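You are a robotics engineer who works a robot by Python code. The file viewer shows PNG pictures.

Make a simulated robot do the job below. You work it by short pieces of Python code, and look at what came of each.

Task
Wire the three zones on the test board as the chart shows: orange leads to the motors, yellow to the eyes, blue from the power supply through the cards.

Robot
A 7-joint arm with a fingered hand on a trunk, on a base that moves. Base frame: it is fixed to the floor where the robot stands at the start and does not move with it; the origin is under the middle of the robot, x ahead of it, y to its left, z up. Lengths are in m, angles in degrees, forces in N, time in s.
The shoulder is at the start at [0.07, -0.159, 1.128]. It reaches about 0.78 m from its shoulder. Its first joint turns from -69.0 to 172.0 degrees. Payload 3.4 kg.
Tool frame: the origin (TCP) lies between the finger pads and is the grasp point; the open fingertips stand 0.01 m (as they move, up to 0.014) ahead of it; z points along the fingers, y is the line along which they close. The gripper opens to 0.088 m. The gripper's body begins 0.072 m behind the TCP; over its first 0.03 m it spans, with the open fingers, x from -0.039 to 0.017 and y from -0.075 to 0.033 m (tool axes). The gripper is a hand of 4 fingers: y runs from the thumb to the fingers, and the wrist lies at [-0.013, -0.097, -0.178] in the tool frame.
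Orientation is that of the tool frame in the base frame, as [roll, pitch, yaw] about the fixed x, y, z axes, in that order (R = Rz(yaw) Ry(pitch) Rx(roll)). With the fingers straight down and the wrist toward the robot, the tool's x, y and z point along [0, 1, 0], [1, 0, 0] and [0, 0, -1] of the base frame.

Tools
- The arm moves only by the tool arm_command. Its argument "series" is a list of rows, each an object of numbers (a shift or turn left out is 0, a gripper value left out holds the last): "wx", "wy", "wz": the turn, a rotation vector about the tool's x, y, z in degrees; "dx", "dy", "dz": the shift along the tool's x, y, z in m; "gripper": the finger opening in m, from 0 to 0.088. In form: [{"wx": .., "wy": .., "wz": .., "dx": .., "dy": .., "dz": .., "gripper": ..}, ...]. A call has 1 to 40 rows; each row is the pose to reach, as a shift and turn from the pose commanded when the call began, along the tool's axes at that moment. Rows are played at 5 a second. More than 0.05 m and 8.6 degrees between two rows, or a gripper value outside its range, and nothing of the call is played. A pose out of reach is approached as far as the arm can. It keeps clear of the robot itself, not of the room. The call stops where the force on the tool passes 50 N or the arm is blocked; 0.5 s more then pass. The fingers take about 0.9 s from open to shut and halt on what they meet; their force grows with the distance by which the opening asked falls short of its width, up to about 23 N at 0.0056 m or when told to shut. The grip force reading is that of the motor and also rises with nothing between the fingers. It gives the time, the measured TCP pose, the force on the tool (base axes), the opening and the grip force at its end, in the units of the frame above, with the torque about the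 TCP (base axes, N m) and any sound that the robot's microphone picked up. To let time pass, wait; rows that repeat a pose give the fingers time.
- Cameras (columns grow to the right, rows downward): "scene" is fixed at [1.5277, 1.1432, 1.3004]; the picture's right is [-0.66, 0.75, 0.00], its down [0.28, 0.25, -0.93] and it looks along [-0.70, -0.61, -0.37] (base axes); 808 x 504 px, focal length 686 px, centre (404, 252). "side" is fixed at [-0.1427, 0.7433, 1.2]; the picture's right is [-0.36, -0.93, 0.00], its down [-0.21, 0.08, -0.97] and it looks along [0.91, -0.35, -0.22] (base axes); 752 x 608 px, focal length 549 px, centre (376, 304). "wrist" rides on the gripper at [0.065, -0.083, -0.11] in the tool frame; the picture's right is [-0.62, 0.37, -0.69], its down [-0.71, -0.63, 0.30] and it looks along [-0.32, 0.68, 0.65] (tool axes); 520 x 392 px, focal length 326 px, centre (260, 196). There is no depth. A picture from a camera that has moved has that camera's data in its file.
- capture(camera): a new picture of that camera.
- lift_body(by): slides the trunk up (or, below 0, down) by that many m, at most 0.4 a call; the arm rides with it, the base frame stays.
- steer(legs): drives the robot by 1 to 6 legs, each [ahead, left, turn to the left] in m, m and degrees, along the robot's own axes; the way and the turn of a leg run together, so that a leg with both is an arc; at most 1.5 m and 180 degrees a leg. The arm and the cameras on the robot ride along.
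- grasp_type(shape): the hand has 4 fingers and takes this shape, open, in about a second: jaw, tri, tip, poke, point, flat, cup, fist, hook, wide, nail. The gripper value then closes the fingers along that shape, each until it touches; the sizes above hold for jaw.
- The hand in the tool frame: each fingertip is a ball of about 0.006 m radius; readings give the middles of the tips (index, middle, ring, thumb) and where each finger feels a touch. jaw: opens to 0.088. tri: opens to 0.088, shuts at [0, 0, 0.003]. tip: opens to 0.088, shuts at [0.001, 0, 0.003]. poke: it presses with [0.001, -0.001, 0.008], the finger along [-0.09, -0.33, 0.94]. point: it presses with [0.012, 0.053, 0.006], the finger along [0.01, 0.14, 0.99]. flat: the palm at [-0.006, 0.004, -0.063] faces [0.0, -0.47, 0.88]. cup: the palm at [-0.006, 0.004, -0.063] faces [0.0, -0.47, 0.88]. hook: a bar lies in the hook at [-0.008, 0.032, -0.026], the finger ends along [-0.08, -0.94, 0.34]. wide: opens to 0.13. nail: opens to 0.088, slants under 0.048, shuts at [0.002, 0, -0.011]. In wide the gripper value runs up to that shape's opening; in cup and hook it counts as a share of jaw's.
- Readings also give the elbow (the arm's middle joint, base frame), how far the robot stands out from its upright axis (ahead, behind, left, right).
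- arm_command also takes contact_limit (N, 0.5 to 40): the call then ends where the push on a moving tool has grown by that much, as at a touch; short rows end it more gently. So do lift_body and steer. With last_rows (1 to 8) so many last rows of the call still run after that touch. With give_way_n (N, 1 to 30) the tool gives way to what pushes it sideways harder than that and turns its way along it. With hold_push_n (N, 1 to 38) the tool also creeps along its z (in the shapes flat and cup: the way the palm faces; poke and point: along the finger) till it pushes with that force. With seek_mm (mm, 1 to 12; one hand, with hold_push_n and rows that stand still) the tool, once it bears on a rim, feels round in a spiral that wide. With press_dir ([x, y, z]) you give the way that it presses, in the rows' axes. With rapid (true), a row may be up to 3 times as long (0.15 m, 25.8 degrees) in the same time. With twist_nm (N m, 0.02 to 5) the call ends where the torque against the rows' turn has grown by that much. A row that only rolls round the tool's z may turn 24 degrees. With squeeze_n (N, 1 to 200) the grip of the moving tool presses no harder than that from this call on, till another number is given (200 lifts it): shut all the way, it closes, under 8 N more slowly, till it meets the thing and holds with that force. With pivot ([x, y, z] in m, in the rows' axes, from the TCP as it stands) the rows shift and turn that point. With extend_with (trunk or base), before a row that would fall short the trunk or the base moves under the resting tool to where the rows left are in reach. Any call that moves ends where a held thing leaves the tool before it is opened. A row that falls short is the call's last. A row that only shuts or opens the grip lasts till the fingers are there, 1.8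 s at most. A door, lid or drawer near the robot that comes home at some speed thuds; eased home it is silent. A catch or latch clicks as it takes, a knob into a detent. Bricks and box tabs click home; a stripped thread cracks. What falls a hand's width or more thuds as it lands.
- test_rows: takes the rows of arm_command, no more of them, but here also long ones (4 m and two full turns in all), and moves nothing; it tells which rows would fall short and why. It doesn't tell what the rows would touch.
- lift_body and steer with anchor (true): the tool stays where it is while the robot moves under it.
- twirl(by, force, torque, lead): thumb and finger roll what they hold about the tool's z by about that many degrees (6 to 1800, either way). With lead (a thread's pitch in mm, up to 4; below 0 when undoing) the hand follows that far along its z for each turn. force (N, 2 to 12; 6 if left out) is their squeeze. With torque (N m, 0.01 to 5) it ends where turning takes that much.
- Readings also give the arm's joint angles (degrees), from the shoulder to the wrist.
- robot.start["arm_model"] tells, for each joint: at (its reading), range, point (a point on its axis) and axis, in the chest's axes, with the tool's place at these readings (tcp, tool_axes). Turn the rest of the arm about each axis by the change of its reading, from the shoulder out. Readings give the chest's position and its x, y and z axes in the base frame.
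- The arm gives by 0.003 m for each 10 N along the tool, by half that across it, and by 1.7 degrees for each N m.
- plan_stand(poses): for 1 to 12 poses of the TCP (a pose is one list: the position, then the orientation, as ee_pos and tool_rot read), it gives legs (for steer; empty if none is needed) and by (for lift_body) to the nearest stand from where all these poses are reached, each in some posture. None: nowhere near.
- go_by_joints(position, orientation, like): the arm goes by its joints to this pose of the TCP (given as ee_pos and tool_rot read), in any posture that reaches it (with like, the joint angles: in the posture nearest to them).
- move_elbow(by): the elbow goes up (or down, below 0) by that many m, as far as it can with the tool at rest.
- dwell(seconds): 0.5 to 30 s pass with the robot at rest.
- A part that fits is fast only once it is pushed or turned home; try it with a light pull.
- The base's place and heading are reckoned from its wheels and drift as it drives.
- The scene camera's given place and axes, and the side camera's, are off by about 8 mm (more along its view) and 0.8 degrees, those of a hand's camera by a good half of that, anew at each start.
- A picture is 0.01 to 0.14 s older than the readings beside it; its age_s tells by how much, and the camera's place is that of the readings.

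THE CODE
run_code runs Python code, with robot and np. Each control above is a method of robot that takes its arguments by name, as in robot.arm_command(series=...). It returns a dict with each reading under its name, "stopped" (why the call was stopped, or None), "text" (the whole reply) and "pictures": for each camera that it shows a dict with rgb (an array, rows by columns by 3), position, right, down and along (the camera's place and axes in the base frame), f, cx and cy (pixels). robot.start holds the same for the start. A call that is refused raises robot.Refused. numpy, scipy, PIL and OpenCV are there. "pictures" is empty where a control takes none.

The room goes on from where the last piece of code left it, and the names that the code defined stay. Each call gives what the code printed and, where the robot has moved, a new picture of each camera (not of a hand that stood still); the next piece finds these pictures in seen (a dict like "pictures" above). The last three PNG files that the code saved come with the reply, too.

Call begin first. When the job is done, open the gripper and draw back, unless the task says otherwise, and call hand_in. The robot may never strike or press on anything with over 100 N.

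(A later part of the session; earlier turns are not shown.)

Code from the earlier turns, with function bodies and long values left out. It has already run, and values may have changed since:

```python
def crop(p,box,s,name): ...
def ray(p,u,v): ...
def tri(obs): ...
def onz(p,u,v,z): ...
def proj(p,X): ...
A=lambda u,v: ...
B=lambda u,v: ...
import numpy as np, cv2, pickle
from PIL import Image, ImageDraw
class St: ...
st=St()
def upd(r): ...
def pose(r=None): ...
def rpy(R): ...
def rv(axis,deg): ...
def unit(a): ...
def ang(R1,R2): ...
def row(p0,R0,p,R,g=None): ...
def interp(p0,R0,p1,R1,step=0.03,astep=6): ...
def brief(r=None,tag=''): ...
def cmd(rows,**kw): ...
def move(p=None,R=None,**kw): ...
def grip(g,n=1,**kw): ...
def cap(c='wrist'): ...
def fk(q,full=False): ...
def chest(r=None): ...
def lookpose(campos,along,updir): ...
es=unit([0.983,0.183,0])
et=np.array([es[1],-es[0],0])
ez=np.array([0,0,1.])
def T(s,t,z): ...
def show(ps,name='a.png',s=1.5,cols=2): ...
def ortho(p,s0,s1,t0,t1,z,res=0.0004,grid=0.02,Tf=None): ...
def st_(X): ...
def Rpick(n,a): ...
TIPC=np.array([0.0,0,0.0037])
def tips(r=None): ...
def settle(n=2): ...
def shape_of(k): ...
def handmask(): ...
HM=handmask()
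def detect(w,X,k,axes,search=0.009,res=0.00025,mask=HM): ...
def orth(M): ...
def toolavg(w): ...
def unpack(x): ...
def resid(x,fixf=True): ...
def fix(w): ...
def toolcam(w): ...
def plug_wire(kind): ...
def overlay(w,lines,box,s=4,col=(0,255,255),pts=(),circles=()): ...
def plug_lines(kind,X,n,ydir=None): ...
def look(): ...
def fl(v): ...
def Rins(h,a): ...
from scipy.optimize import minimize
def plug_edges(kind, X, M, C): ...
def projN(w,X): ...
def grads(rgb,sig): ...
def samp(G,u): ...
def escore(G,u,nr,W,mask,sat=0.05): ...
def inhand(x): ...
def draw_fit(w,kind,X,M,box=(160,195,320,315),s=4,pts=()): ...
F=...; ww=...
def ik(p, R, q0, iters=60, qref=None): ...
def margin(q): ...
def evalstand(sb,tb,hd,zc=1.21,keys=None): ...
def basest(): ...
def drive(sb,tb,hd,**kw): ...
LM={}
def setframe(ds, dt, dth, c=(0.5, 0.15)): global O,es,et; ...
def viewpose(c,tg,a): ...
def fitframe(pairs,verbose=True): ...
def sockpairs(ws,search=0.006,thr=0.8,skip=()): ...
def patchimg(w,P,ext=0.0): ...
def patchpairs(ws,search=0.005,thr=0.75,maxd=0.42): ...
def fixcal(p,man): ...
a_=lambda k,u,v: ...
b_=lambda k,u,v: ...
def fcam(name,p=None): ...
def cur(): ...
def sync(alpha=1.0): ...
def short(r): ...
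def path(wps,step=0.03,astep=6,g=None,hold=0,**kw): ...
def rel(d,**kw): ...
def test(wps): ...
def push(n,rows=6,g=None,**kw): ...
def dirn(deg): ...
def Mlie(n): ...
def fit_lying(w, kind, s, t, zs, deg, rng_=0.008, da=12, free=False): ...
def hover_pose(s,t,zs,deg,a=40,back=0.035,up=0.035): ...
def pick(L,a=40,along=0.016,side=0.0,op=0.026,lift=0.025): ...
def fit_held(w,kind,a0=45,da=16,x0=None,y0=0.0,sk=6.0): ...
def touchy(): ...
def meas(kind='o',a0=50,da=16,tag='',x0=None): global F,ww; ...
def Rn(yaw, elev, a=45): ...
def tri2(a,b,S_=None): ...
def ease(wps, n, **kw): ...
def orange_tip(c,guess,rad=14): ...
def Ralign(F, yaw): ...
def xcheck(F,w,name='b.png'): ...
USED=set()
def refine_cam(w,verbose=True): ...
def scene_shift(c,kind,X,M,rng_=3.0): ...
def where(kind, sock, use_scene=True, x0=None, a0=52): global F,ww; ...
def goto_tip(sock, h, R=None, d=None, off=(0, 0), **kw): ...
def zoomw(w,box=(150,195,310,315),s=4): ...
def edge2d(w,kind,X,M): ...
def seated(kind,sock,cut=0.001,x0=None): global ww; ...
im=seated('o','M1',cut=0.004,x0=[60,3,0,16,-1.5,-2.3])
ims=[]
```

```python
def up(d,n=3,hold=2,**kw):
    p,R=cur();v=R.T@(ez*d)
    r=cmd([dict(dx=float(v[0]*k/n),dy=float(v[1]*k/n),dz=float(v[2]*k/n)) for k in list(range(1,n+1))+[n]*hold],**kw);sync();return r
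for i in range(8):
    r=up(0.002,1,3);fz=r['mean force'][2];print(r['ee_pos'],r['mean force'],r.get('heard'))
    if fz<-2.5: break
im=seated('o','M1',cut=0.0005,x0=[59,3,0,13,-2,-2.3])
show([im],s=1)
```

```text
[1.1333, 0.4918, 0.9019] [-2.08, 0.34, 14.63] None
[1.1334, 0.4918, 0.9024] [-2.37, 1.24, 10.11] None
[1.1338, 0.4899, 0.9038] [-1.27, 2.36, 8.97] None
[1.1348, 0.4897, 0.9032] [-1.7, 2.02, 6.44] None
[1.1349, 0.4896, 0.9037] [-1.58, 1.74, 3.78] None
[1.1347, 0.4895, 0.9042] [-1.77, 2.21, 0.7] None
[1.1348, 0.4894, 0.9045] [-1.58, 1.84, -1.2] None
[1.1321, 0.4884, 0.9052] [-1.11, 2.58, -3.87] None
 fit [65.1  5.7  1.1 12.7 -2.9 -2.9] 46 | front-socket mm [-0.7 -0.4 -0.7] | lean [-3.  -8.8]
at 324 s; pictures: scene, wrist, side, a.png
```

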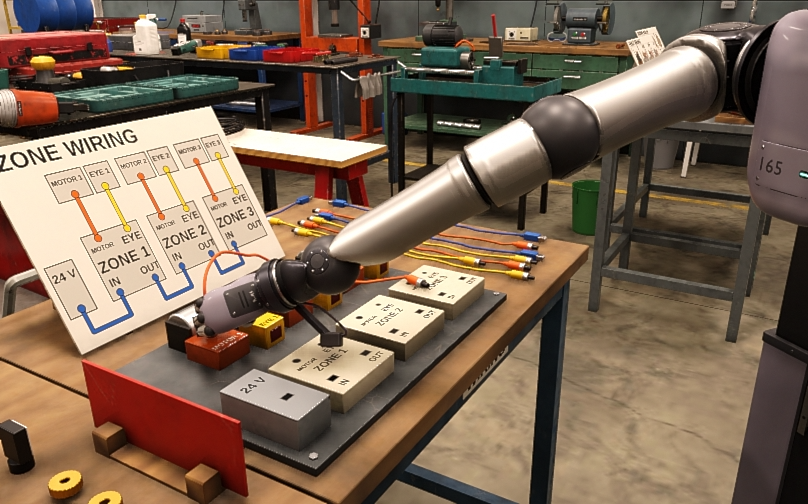

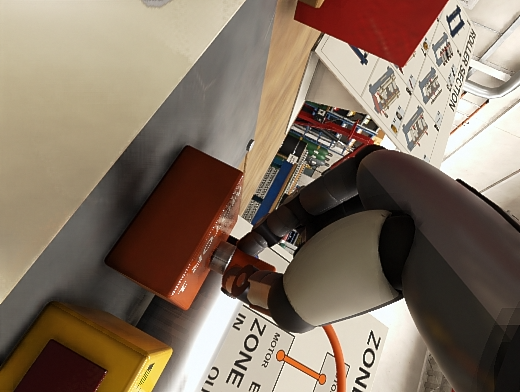

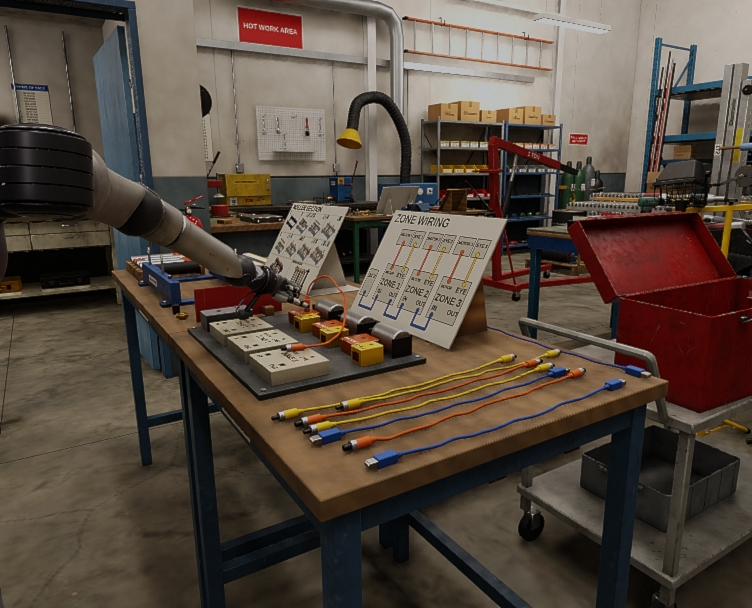

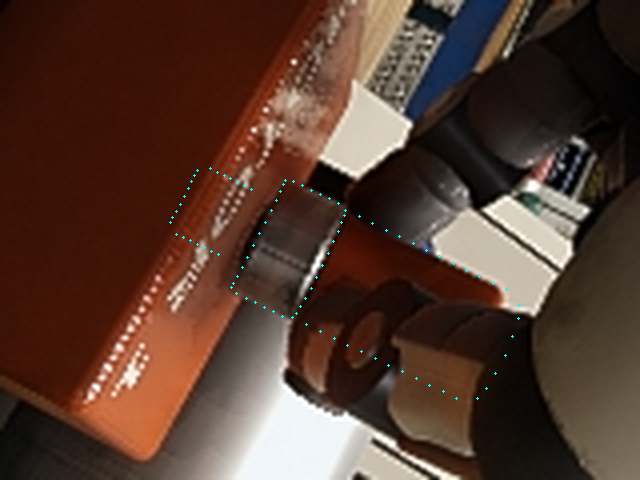

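```python
def release(op=0.03,back=0.045,rise=0.05):
    r=cmd([{'gripper':op}]*3);sync()
    p,R=cur();h=unit(-R[:,2]*[1,1,0])
    r=path([(p+0.012*h+0.008*ez,R),(p+back*h+0.6*rise*ez,R),(p+back*h+rise*ez,R)],step=0.008,hold=1);return r
up(-0.002,1,1)
USED.add('M1')
release();brief()
w=look();c=fcam('scene')
Image.fromarray(np.hstack([overlay(w,[],(40,150,280,330),3),overlay(c,[],(170,220,350,355),4)])).save('a.png')
```

```text
p [1.1374, 0.532, 0.9556] [-179.9, 58.0, 83.9] F [0.0, 0.9, -0.4] w 0.0302 0.0 q [94, -22, -46, 61, 80, 9, -84]
at 329 s; pictures: scene, wrist, side, a.png
```

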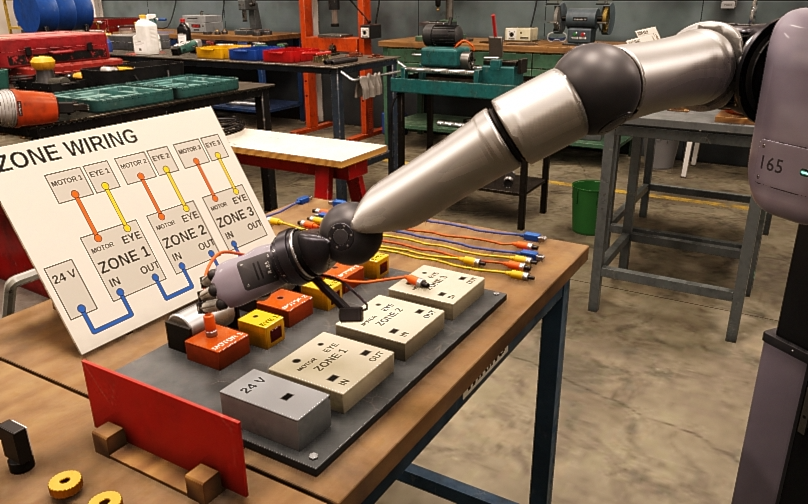

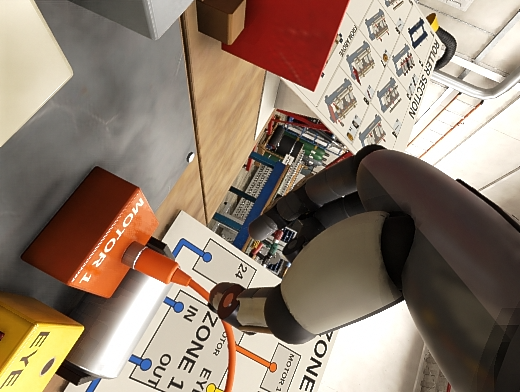

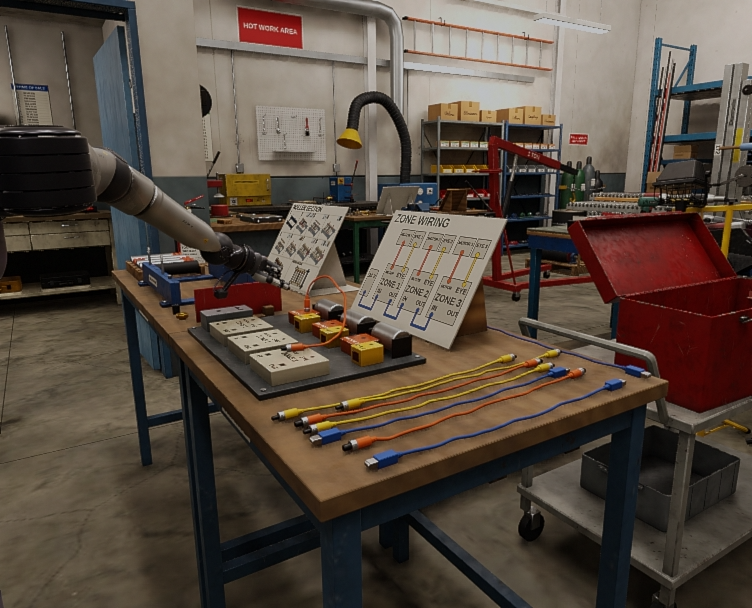

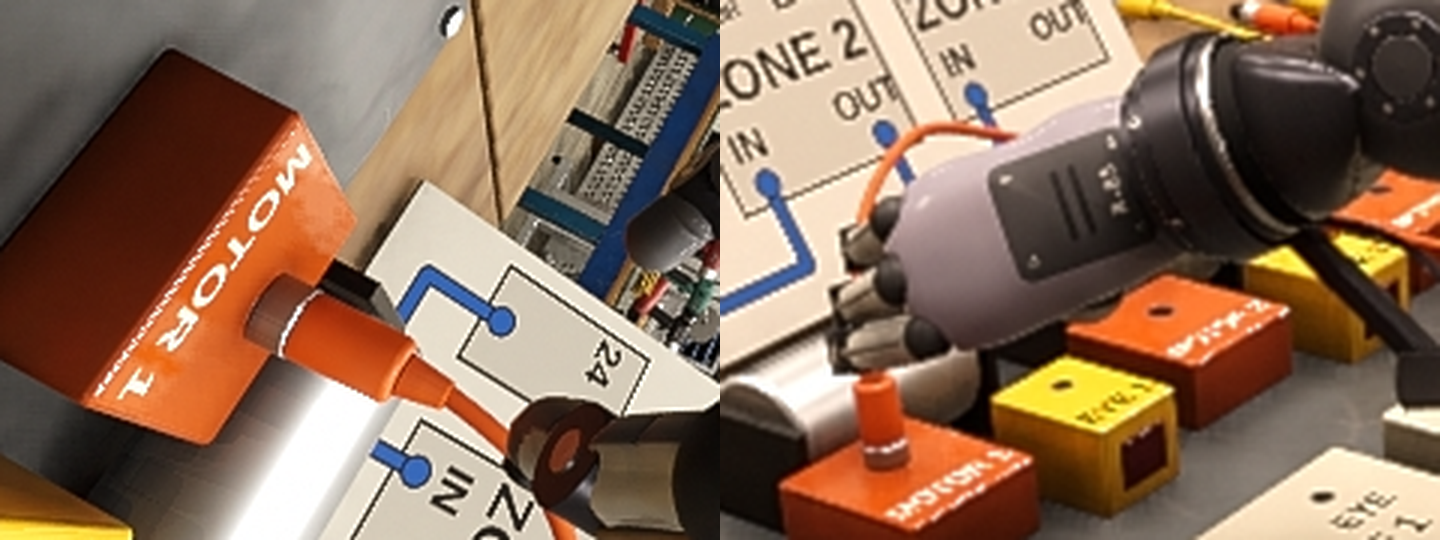

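```python
a=tri2((428,285),(283,349));b=tri2((409,279),(304,346));print(a,b)
m=(a[0]+b[0])/2;deg=np.degrees(np.arctan2(a[0][1]-b[0][1],a[0][0]-b[0][0]));print(m,deg)
hp=hover_pose(m[0],m[1]+0.004,0.89,deg,a=38,up=0.05)
wps=[(T(0.62,0.12,1.06),Rins(dirn(-70),30)),(T(0.47,0.10,1.08),Rn(-90,-40)),hp]
print(test(wps))
```

```text
(array([0.3914, 0.1084, 0.8966]), [0.0006, 0.0006]) (array([0.3838, 0.1466, 0.8966]), [0.0018, 0.0018])
[0.3876 0.1275 0.8966] -78.72683587408301
ok
at 329 s; pictures: scene, wrist, side
```

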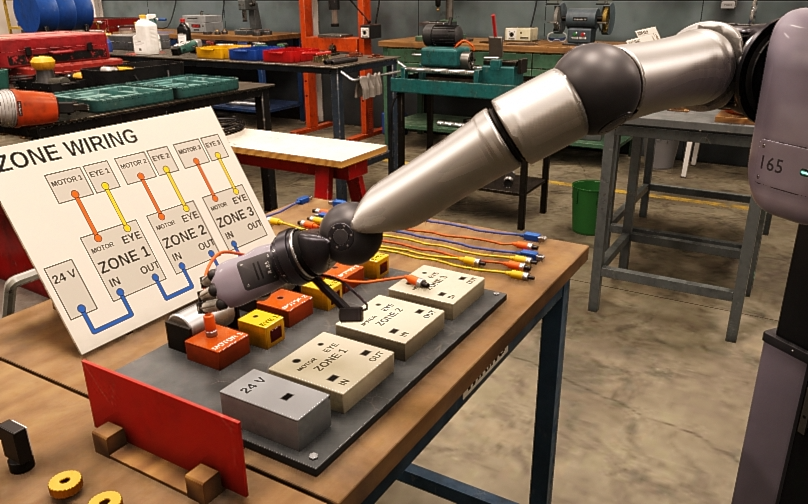

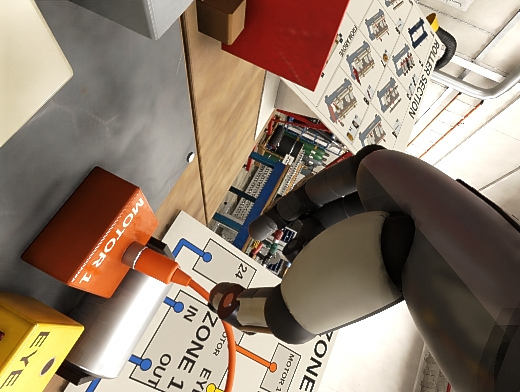

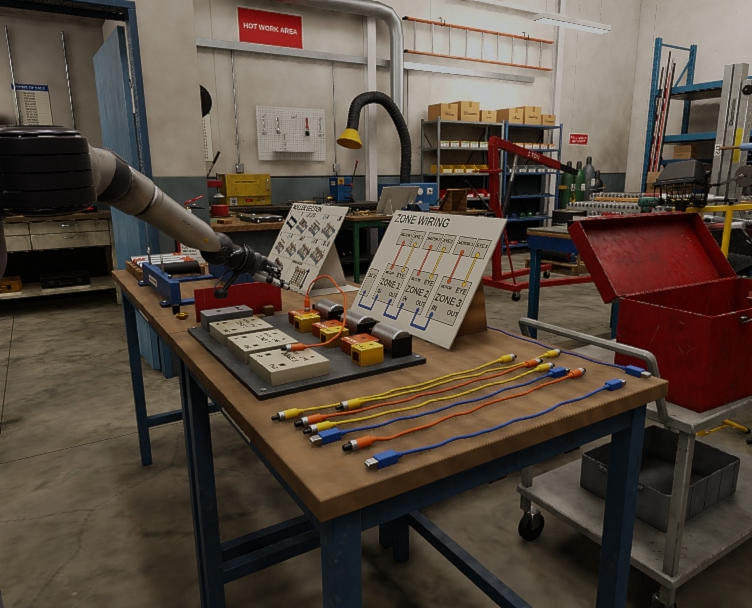

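```python
def scene_lying(nose,rear,zs,p=None):
    c=fcam('scene',p or seen['scene']);a=st_(onz(c,*nose,zs+0.007));b=st_(onz(c,*rear,zs+0.007));n=unit(a-b)
    m=(a+b)/2-0.005*n;return m[0],m[1],np.degrees(np.arctan2(n[1],n[0]))
s_,t_,deg=scene_lying((429,285),(408,279),0.89);print(s_,t_,deg)
hp=hover_pose(s_,t_,0.89,deg,a=38,up=0.05)
wps=[(T(0.62,0.12,1.06),Rins(dirn(-70),30)),(T(0.47,0.10,1.08),Rn(-90,-40)),hp]
tx=test(wps);print(tx)
if tx=='ok':
    r=path(wps,hold=2);brief()
    w=refine_cam(look());L=fit_lying(w,'o',s_,t_,0.89,deg,da=24);show([L['im']],s=1)
```

```text
0.38969596004430157 0.13026757668580186 -84.01558544764104
ok
 p [0.8348, 0.529, 0.9508] [179.9, -52.0, 97.8] F [-0.6, 0.3, 0.5] w 0.0302 0.1 q [89, 53, 7, 32, 38, -99, -71]  {'mean force': [-0.29, -0.26, 0.32]}
 reg ['tI3', 'tM2', 'tE2', 'tZ2', 'tO2', 'IN3', 'cM2', 'IN2', 'OUT2'] shift [-0.5  0.4 -0.8] rms 0.13
lying [388.5 130.4 -73.4   1.3  -0.   -0.1] score 97
at 334 s; pictures: scene, wrist, side, a.png
```

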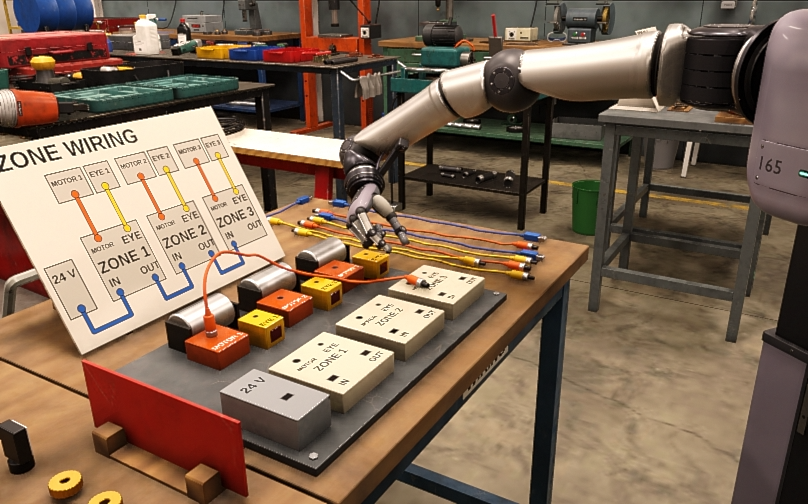

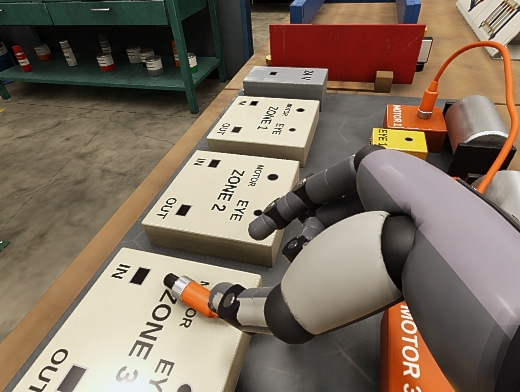

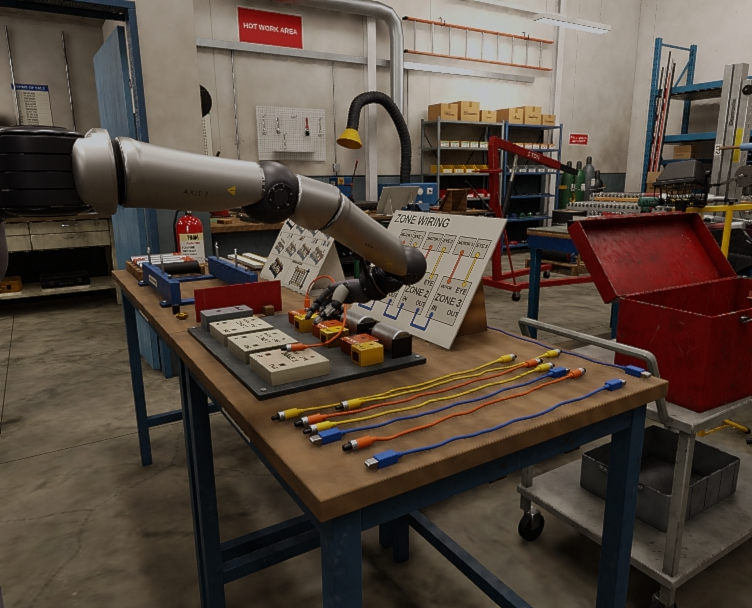

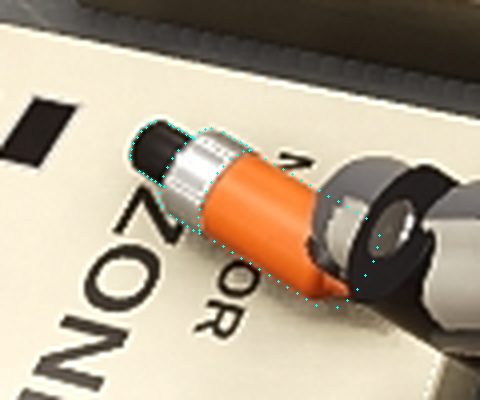

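```python
def pick(L,a=38,along=0.016,side=0.0,op=0.026,lift=0.025,sq=15):
    n=unit(L['n']*[1,1,0]);R=Rpick(n,a);c=L['X']-along*L['n']+side*R[:,1]
    tx=test([(c-R@TIPC+0.022*ez,R),(c-R@TIPC,R)])
    if tx!='ok': print(tx);return False
    grip(op)
    r=path([(c-R@TIPC+0.022*ez,R)],step=0.012)
    r=path([(c-R@TIPC+0.0025*ez,R)],step=0.004,contact_limit=5)
    if r['stopped']:
        print('early touch',np.round(tips()[[0,3],2]-c[2],4),r.get('touch'))
        if tips()[[0,3],2].min()-c[2]>0.005: return False
    r=push(3,9);print('down',np.round(tips()[[0,3],2]-c[2],4),r.get('mean force'),[None if t_ is None else np.round(t_,3).tolist() for t_ in r.get('touch',[])])
    if tips()[[0,3],2].mean()-c[2]>0.004: print('not down');return False
    r=push(3,4,g=0.0,squeeze_n=6)
    r=cmd([{'gripper':0.0}]*3,squeeze_n=min(sq,12))
    r=rel([0,0,lift],step=0.006)
    if r['stopped']: return False
    r=cmd([{'gripper':0.0}]*3,squeeze_n=sq);print('lifted',r['gripper_width'],r['gripper_force'],r.get('touch'))
    return bool(r.get('touch')) and r['gripper_width']>0.004
ok=pick(L,a=35,along=0.016);print(ok);brief()
if ok: show([meas('o',38)],s=1)
```

```text
down [0.     0.0021] [-0.24, -0.04, 1.58] [[-0.004, 0.019, 0.009], None, None, [-0.004, -0.021, 0.009]]
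lifted 0.0075 6.5 [[0.0002, 0.009, 0.0045], None, None, [0.0003, -0.005, 0.0027]]
True
 p [0.8313, 0.5645, 0.9209] [179.7, -55.1, 87.3] F [-1.0, -0.1, -0.8] w 0.0075 6.5 q [103, 60, 2, 59, 37, -80, -74]  {'mean force': [-0.25, -0.03, -0.06], 'touch': [[0.0002, 0.009, 0.0045], None, None, [0.0003, -0.005, 0.0027]]}
 [40.2 -0.  -0.1 16.  -1.4  1.9] 89 tip [0.4011 0.1057 0.9212] n s,t,z [ 0.286 -0.954  0.092]
at 345 s; pictures: scene, wrist, side, a.png
```

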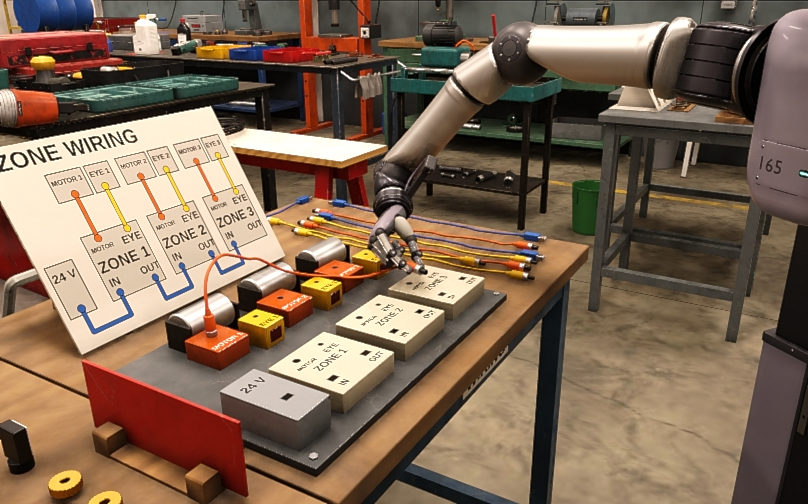

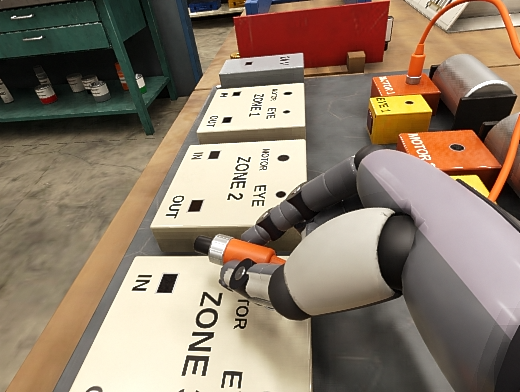

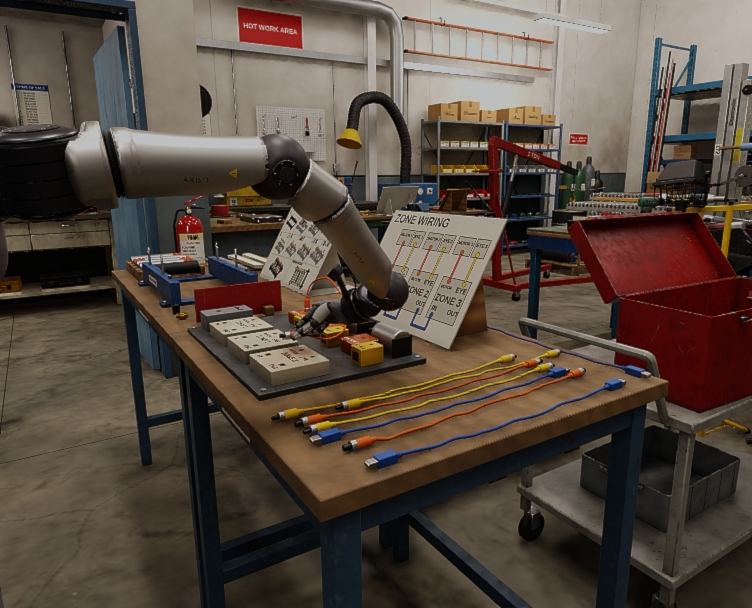

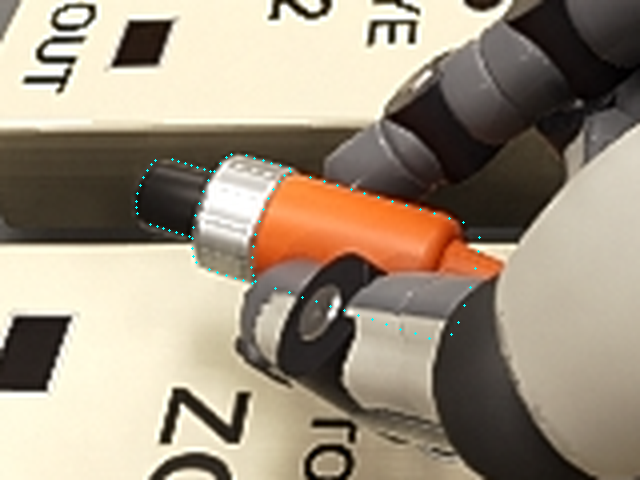

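```python
Ri=Rins(dirn(-90),48)
wps=[(T(0.44,0.13,1.00),Rn(-75,-5,38)),(T(0.58,0.11,1.12),Rn(-80,-35,38)),(T(0.70,0.06,1.07),Rins(dirn(-90),30)),(T(0.70,0.09,0.99),Ri),(T(*LM['cM1'])+0.03*ez-Ri@F['tip'],Ri)]
tx=test(wps);print(tx)
if tx=='ok':
    r=ease(wps,50,hold=3);brief()
    d=where('o','cM1',a0=48);Image.fromarray(st.im).save('a.png')
```

```text
ok
 p [1.0887, 0.6225, 0.9466] [179.9, 48.3, 103.6] F [-1.0, -0.5, -0.2] w 0.0075 7.1 q [120, 3, 0, 96, 11, 34, -69]  {'mean force': [-0.05, 0.06, 0.09], 'touch': [[0.0007, 0.0089, 0.0041], None, None, [0.0004, -0.0045, 0.0039]]}
 reg ['tM1', 'tZ1', 'tI1', 'bM1', 'cM1', 'cE1', 'IN1', '24V'] shift [ 0.2 -0.4  0.2] rms 0.57
 scene shift [ 0.3 -0.4] q 1.07
 fit [39.4  1.5 -0.9 16.5 -2.1  2.5] 107 | tip-socket mm [-0.6  1.  28.7] -> [-0.8  0.8 28.8] | lean s,t [-1.4  8.9] | cam z 0.973
at 356 s; pictures: scene, wrist, side, a.png
```

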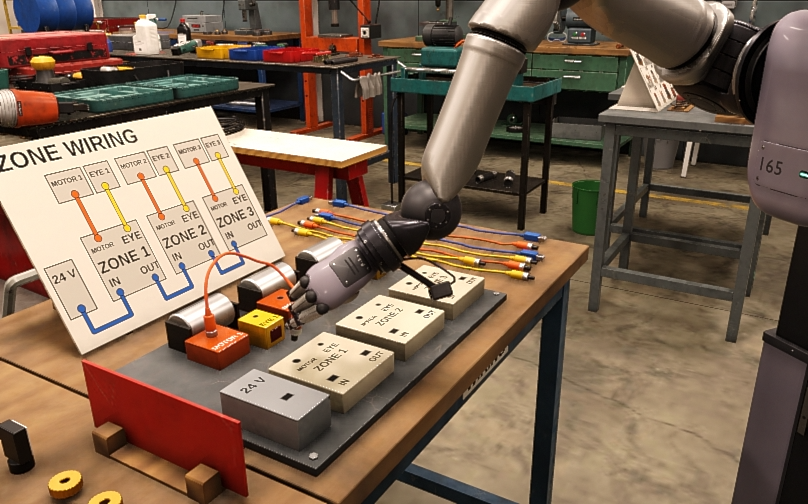

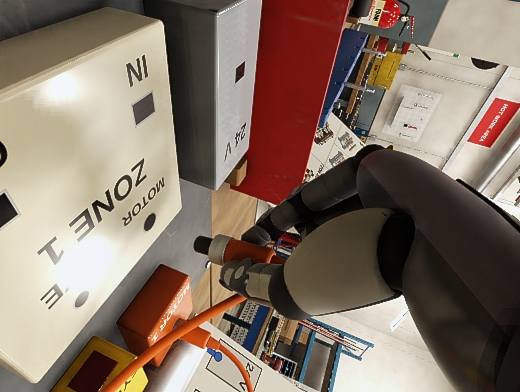

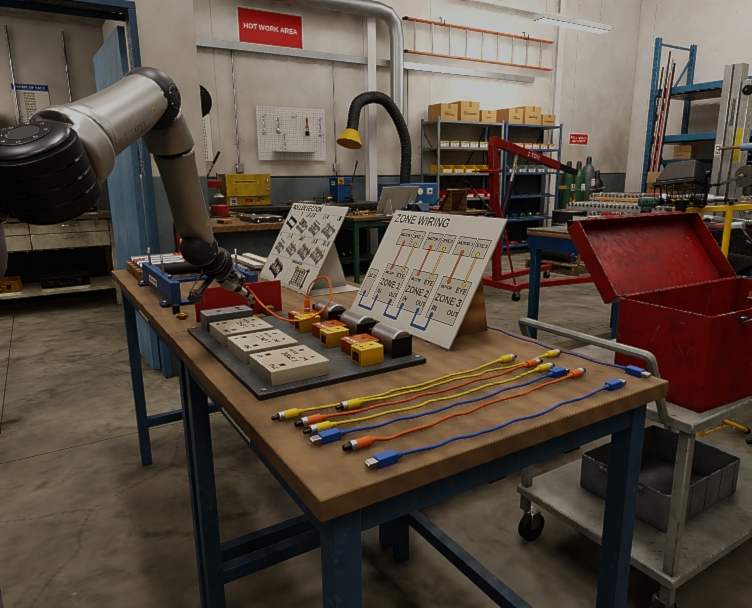

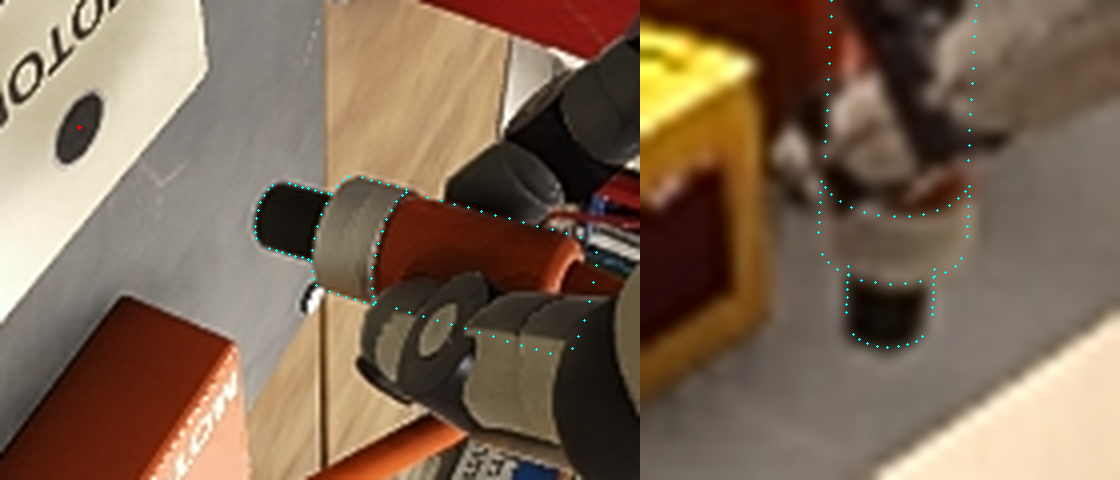

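```python
def Rup(F,yaw,amax=56,rollmax=6):
    a=min(F['x'][0],amax);sk=np.clip(F['x'][1],-rollmax,rollmax)
    R0=Rins(dirn(yaw),a);n=R0@(rv([0,1,0],a)@rv([1,0,0],sk)[:,2]);ax=np.cross(n,-ez)
    return rv(ax,np.degrees(np.arcsin(np.linalg.norm(ax))))@R0 if np.linalg.norm(ax)>1e-9 else R0
goto_tip('cM1',0.008,Rup(F,-90));d=where('o','cM1',x0=F['x'],a0=F['x'][0]);ims=[st.im]
goto_tip('cM1',0.004);d=where('o','cM1',x0=F['x'],a0=F['x'][0]);ims.append(st.im)
Image.fromarray(np.vstack(ims)).save('a.png')
```

```text
reg ['tM1', 'tZ1', 'tI1', 'cM1', 'IN1', 'OUT1', '24V'] shift [-0.7 -1.1  0.8] rms 0.28
 scene shift [-0.8  0. ] q 1.4
 fit [39.3  1.3 -0.7 16.3 -1.9  2.3] 107 | tip-socket mm [-0.7  0.7  8.1] -> [-0.4  1.2  7.8] | lean s,t [0.1 0.4] | cam z 0.97
 reg ['tM1', 'tZ1', 'tI1', 'cE1', 'IN1', 'OUT1', '24V'] shift [-0.9 -0.7  0.3] rms 0.87
 scene shift [ 0.2 -0.3] q 1.25
 fit [38.7  1.  -0.3 16.3 -2.   2.4] 104 | tip-socket mm [ 0.5 -0.2  4.4] -> [ 0.4 -0.3  4.5] | lean s,t [0.5 1.1] | cam z 0.966
at 358 s; pictures: scene, wrist, side, a.png
```

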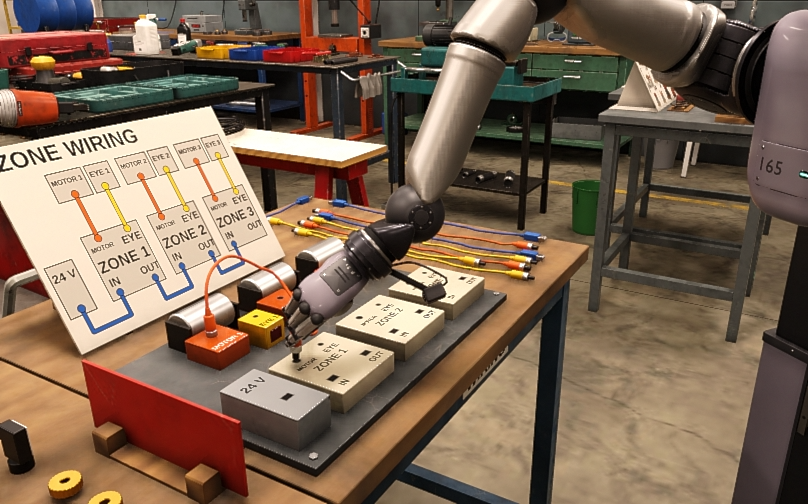

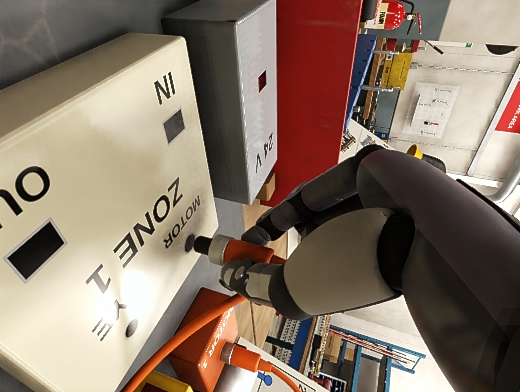

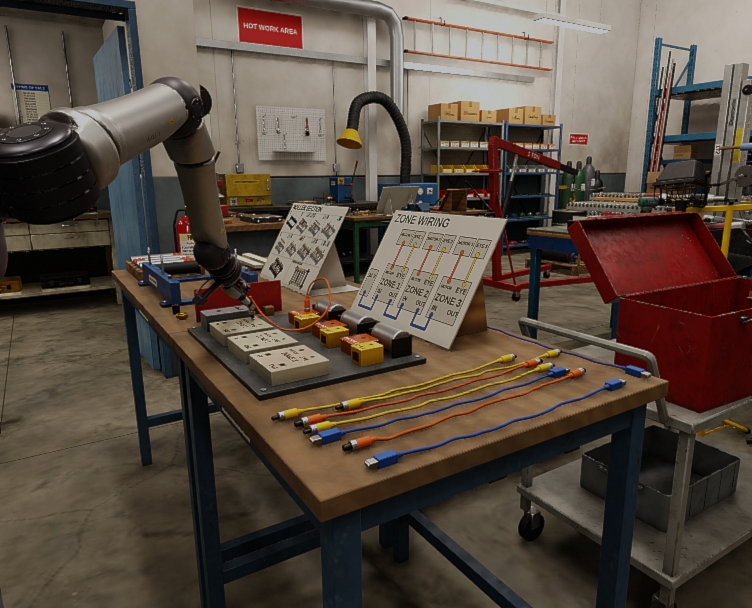

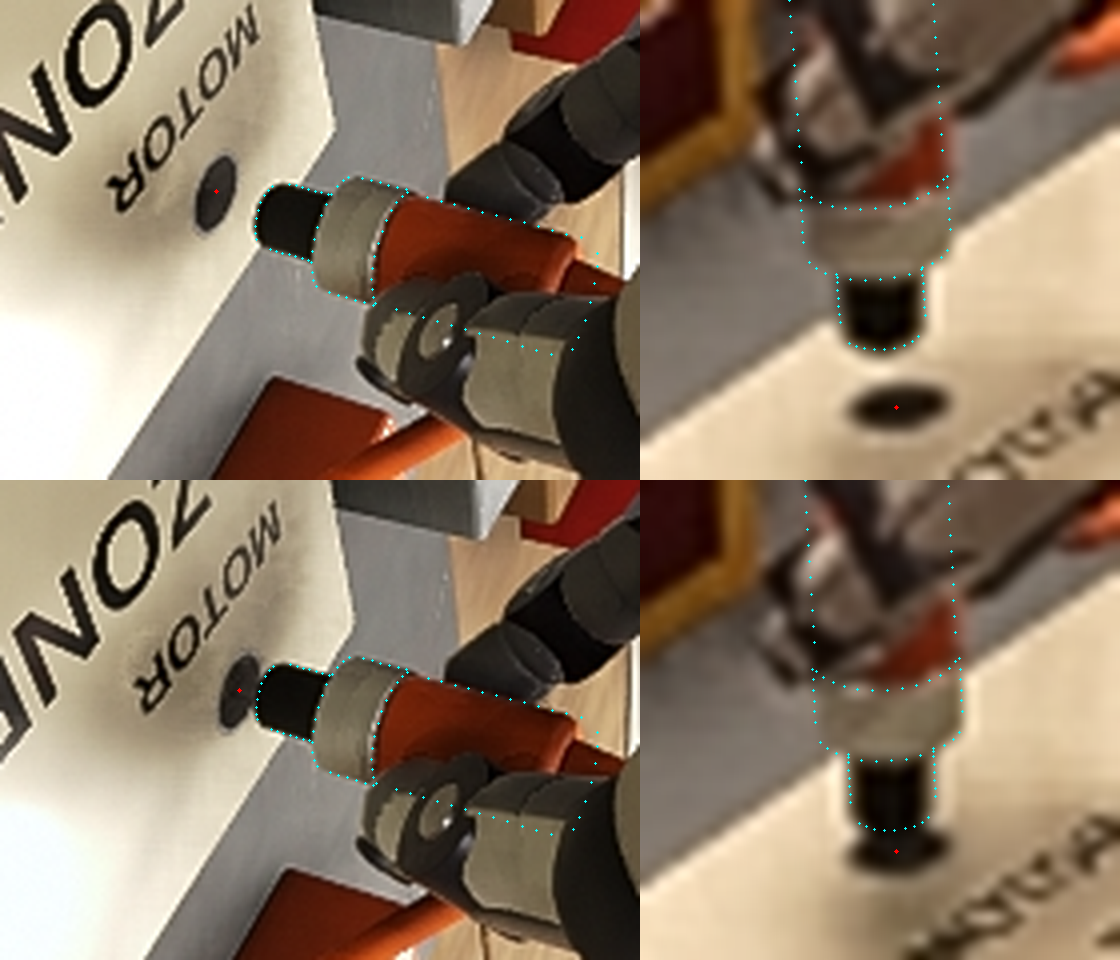

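```python
def press_home(kind,sock,forces=(7,12,16,20,23)):
    ims=[];x0=F['x'].copy()
    r=push(3.5,14,squeeze_n=20);print('3.5 N',r.get('mean force'),r.get('heard'))
    ims.append(seated(kind,sock,cut=0.006,x0=x0));snapped=False
    for n in forces:
        r=push(n,10,squeeze_n=25 if n<10 else 40);print(n,'N',r.get('mean force'),r['contact_force'],r.get('heard'),r['stopped'] or '')
        ims.append(seated(kind,sock,cut=max(st.d[2]-0.003,0.0005),x0=st.G['x']))
        if r.get('heard'): snapped=True;break
        if r['stopped'] or (n<=7 and st.d[2]>0.0085) or abs(st.G['x'][0]-x0[0])>20: print('not sinking');break
    show([ims[0],ims[-1]],s=1)
    return snapped
def unload_pull(pull=-2.5):
    f=st.r['contact_force'][2];r=up(max(0.0005*f,0.001),3,3)
    for i in range(10):
        r=up(0.002,1,3)
        if r['mean force'][2]<pull: break
    print('pull',r['mean force'],r.get('heard'),'steps',i);ok=r['mean force'][2]<pull
    up(-0.002,1,1);return ok
goto_tip('cM1',0.002)
sn=press_home('o','cM1');print(sn)
```

```text
3.5 N [1.06, 0.65, 1.56] None
 fit [38.6  5.9  1.1 14.7 -2.4  3.3] 77 | front-socket mm [1.2 0.5 6.3] | lean [-4.5  1. ]
7 N [1.74, 1.71, 4.74] [1.7, 1.0, 5.9] None 
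 fit [40.3  6.1  1.2 13.3 -2.7  2.8] 63 | front-socket mm [ 0.5 -0.2  5.3] | lean [-4.4 -0.3]
12 N [1.42, 1.84, 10.0] [1.3, 1.5, 11.2] None 
 fit [38.2  6.9  1.7 12.2 -2.7  2.5] 58 | front-socket mm [ 0.2 -0.8  4.7] | lean [-5.   1.9]
16 N [0.97, 2.17, 14.62] [0.9, 1.7, 15.1] None 
 fit [40.1  8.   1.5 11.6 -3.   2.9] 58 | front-socket mm [ 1.1 -0.7  5.3] | lean [-5.8  0.1]
20 N [0.6, 2.24, 18.28] [-0.4, 1.6, 19.1] None 
 fit [40.2 10.1  2.5 10.3 -3.7  2.8] 54 | front-socket mm [ 0.1 -0.9  4.7] | lean [-7.8  0.1]
23 N [-0.36, 2.1, 21.46] [-0.4, 2.7, 22.1] None 
 fit [42.7 10.7  3.3  7.7 -4.   2.8] 49 | front-socket mm [ 1.1 -0.9  4. ] | lean [-8.2 -2.1]
False
at 373 s; pictures: scene, wrist, side, a.png
```

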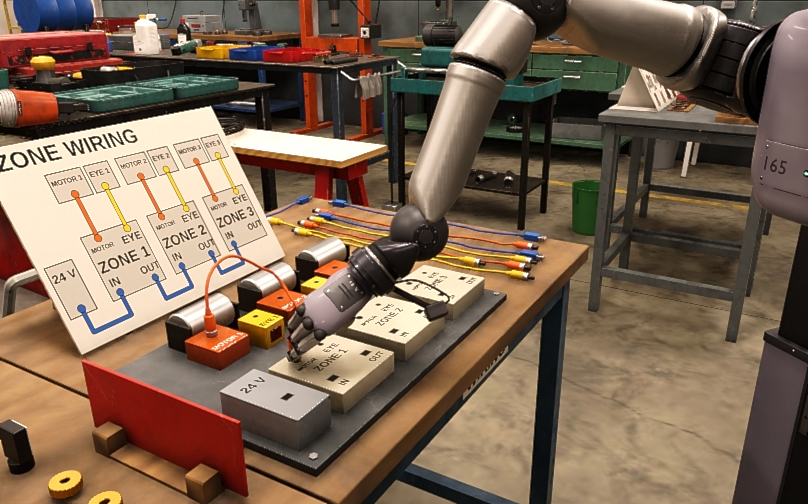

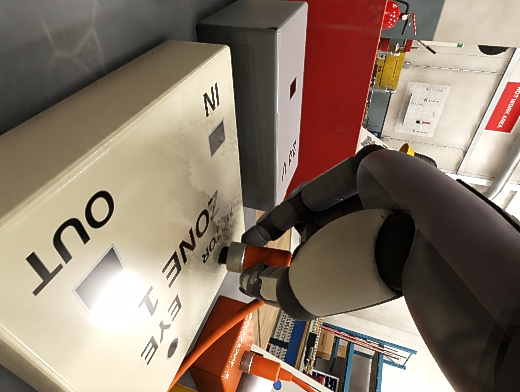

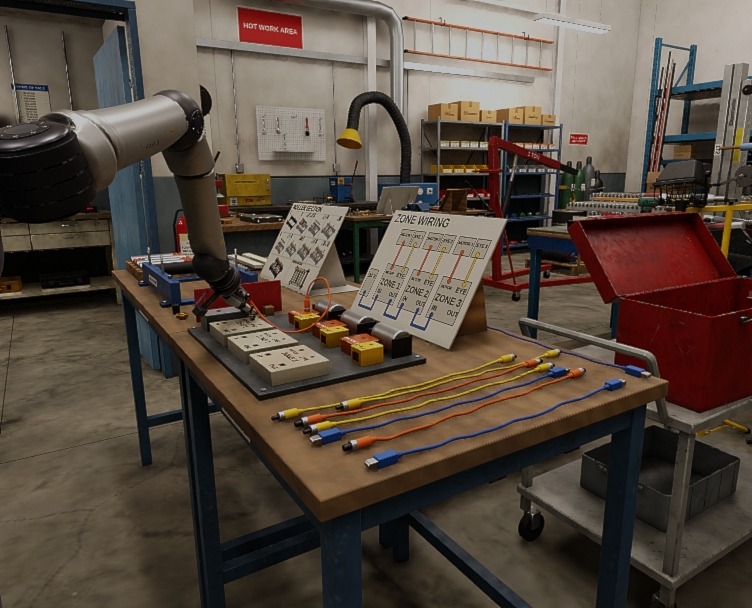

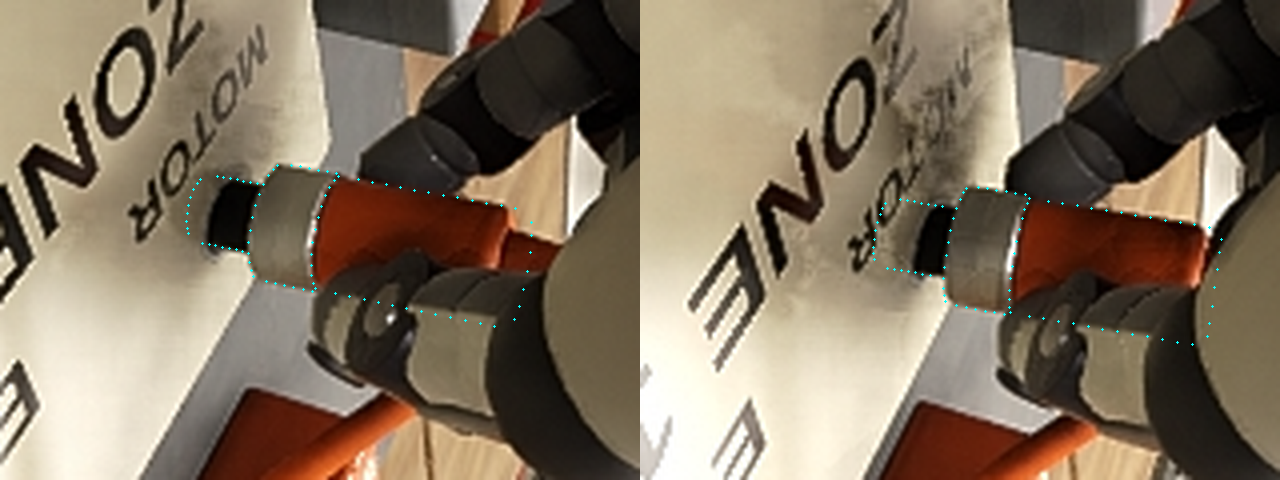

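```python
r=up(0.010,3,3);print(r['mean force'])
for i in range(6):
    if r['mean force'][2]<2.5: break
    r=up(0.002,1,3);print(r['mean force'])
ims=[seated('o','cM1',cut=0.002,x0=st.G['x'])]
r=cmd([{'gripper':0.0}]*4,squeeze_n=10);print(r['mean force']);ims.append(seated('o','cM1',cut=0.002,x0=st.G['x']))
r=cmd([{'gripper':0.024}]*4);sync();brief()
def standing(kind,sock,w=None,box=None):
    # pose of a plug that stands in a socket, from the wrist picture
    w=refine_cam(w or look(),False);Sx=T(*LM[sock]);mask=cv2.GaussianBlur(HM.astype(np.float32),(0,0),1)
    def XM(x):
        n=unit(-ez+np.tan(np.radians(x[0]))*es+np.tan(np.radians(x[1]))*et);y=unit(es-n*(n@es));M=np.array([np.cross(y,n),y,n]).T
        return Sx+x[3]*1e-3*es+x[4]*1e-3*et-n*x[2]*1e-3,M
    def cost(x,G):
        st.cut=x[2]*1e-3-0.001;u,nr,W=edge2d(w,kind,*XM(x));st.cut=None
        W=W*(1-samp(mask[...,None],u)[:,0]*0.7)
        return -escore(G,u,nr,W,None)+0.5*((x[0]/8)**2+(x[1]/8)**2+(x[3]/0.6)**2+(x[4]/0.6)**2)
    G2=grads(w['rgb'],1.3);G1=grads(w['rgb'],0.6)
    C=[np.array([a,b,h,0,0.]) for a in(-8,-4,0,4,8) for b in(-8,-4,0,4,8) for h in range(0,9)];C.sort(key=lambda x:cost(x,G2));res=[]
    for x in C[:4]:
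        for G,sc in((G2,1),(G1,0.4)):
            o=minimize(cost,x,args=(G,),method='Nelder-Mead',options=dict(initial_simplex=np.vstack([x,x+np.diag([2,2,.7,.5,.5])*sc]),xatol=0.03,fatol=0.01,maxfev=400));x=o.x
        res.append((o.fun,x))
    res.sort(key=lambda a:a[0]);x=res[0][1];X,M=XM(x);print(' standing',sock,'lean',np.round(x[:2],1),'gap mm',round(x[2],1),np.round(x[3:],1),round(-res[0][0]))
    u=proj(w,X+0.01*ez).astype(int);st.S=x
    return draw_fit(w,kind,X,M,(u[0]-80,u[1]-60,u[0]+80,u[1]+60),4)
ims.append(standing('o','cM1'));show(ims,s=0.8,cols=3)
```

```text
[1.54, 2.11, 8.44]
[2.1, 3.5, 5.61]
[2.05, 2.25, 2.72]
[2.18, 2.12, 1.09]
 fit [41.7  6.8  2.2 10.7 -3.1  2.7] 56 | front-socket mm [ 0.4 -0.2  5.2] | lean [-5.3 -2.1]
[1.93, 1.31, 1.52]
 fit [43.8  3.5  1.6 11.9 -3.2  2.8] 56 | front-socket mm [-0.3 -0.1  4.1] | lean [-2.1 -4. ]
 p [1.0906, 0.6197, 0.9083] [178.1, 39.7, 102.5] F [-0.3, 0.4, -0.8] w 0.0237 0.0 q [115, 11, 4, 90, 2, 29, -64]  {'mean force': [0.44, 0.3, 0.49]}
 standing cM1 lean [6.7 7.4] gap mm 5.8 [-0.1 -0.2] 49
at 380 s; pictures: scene, wrist, side, a.png
```

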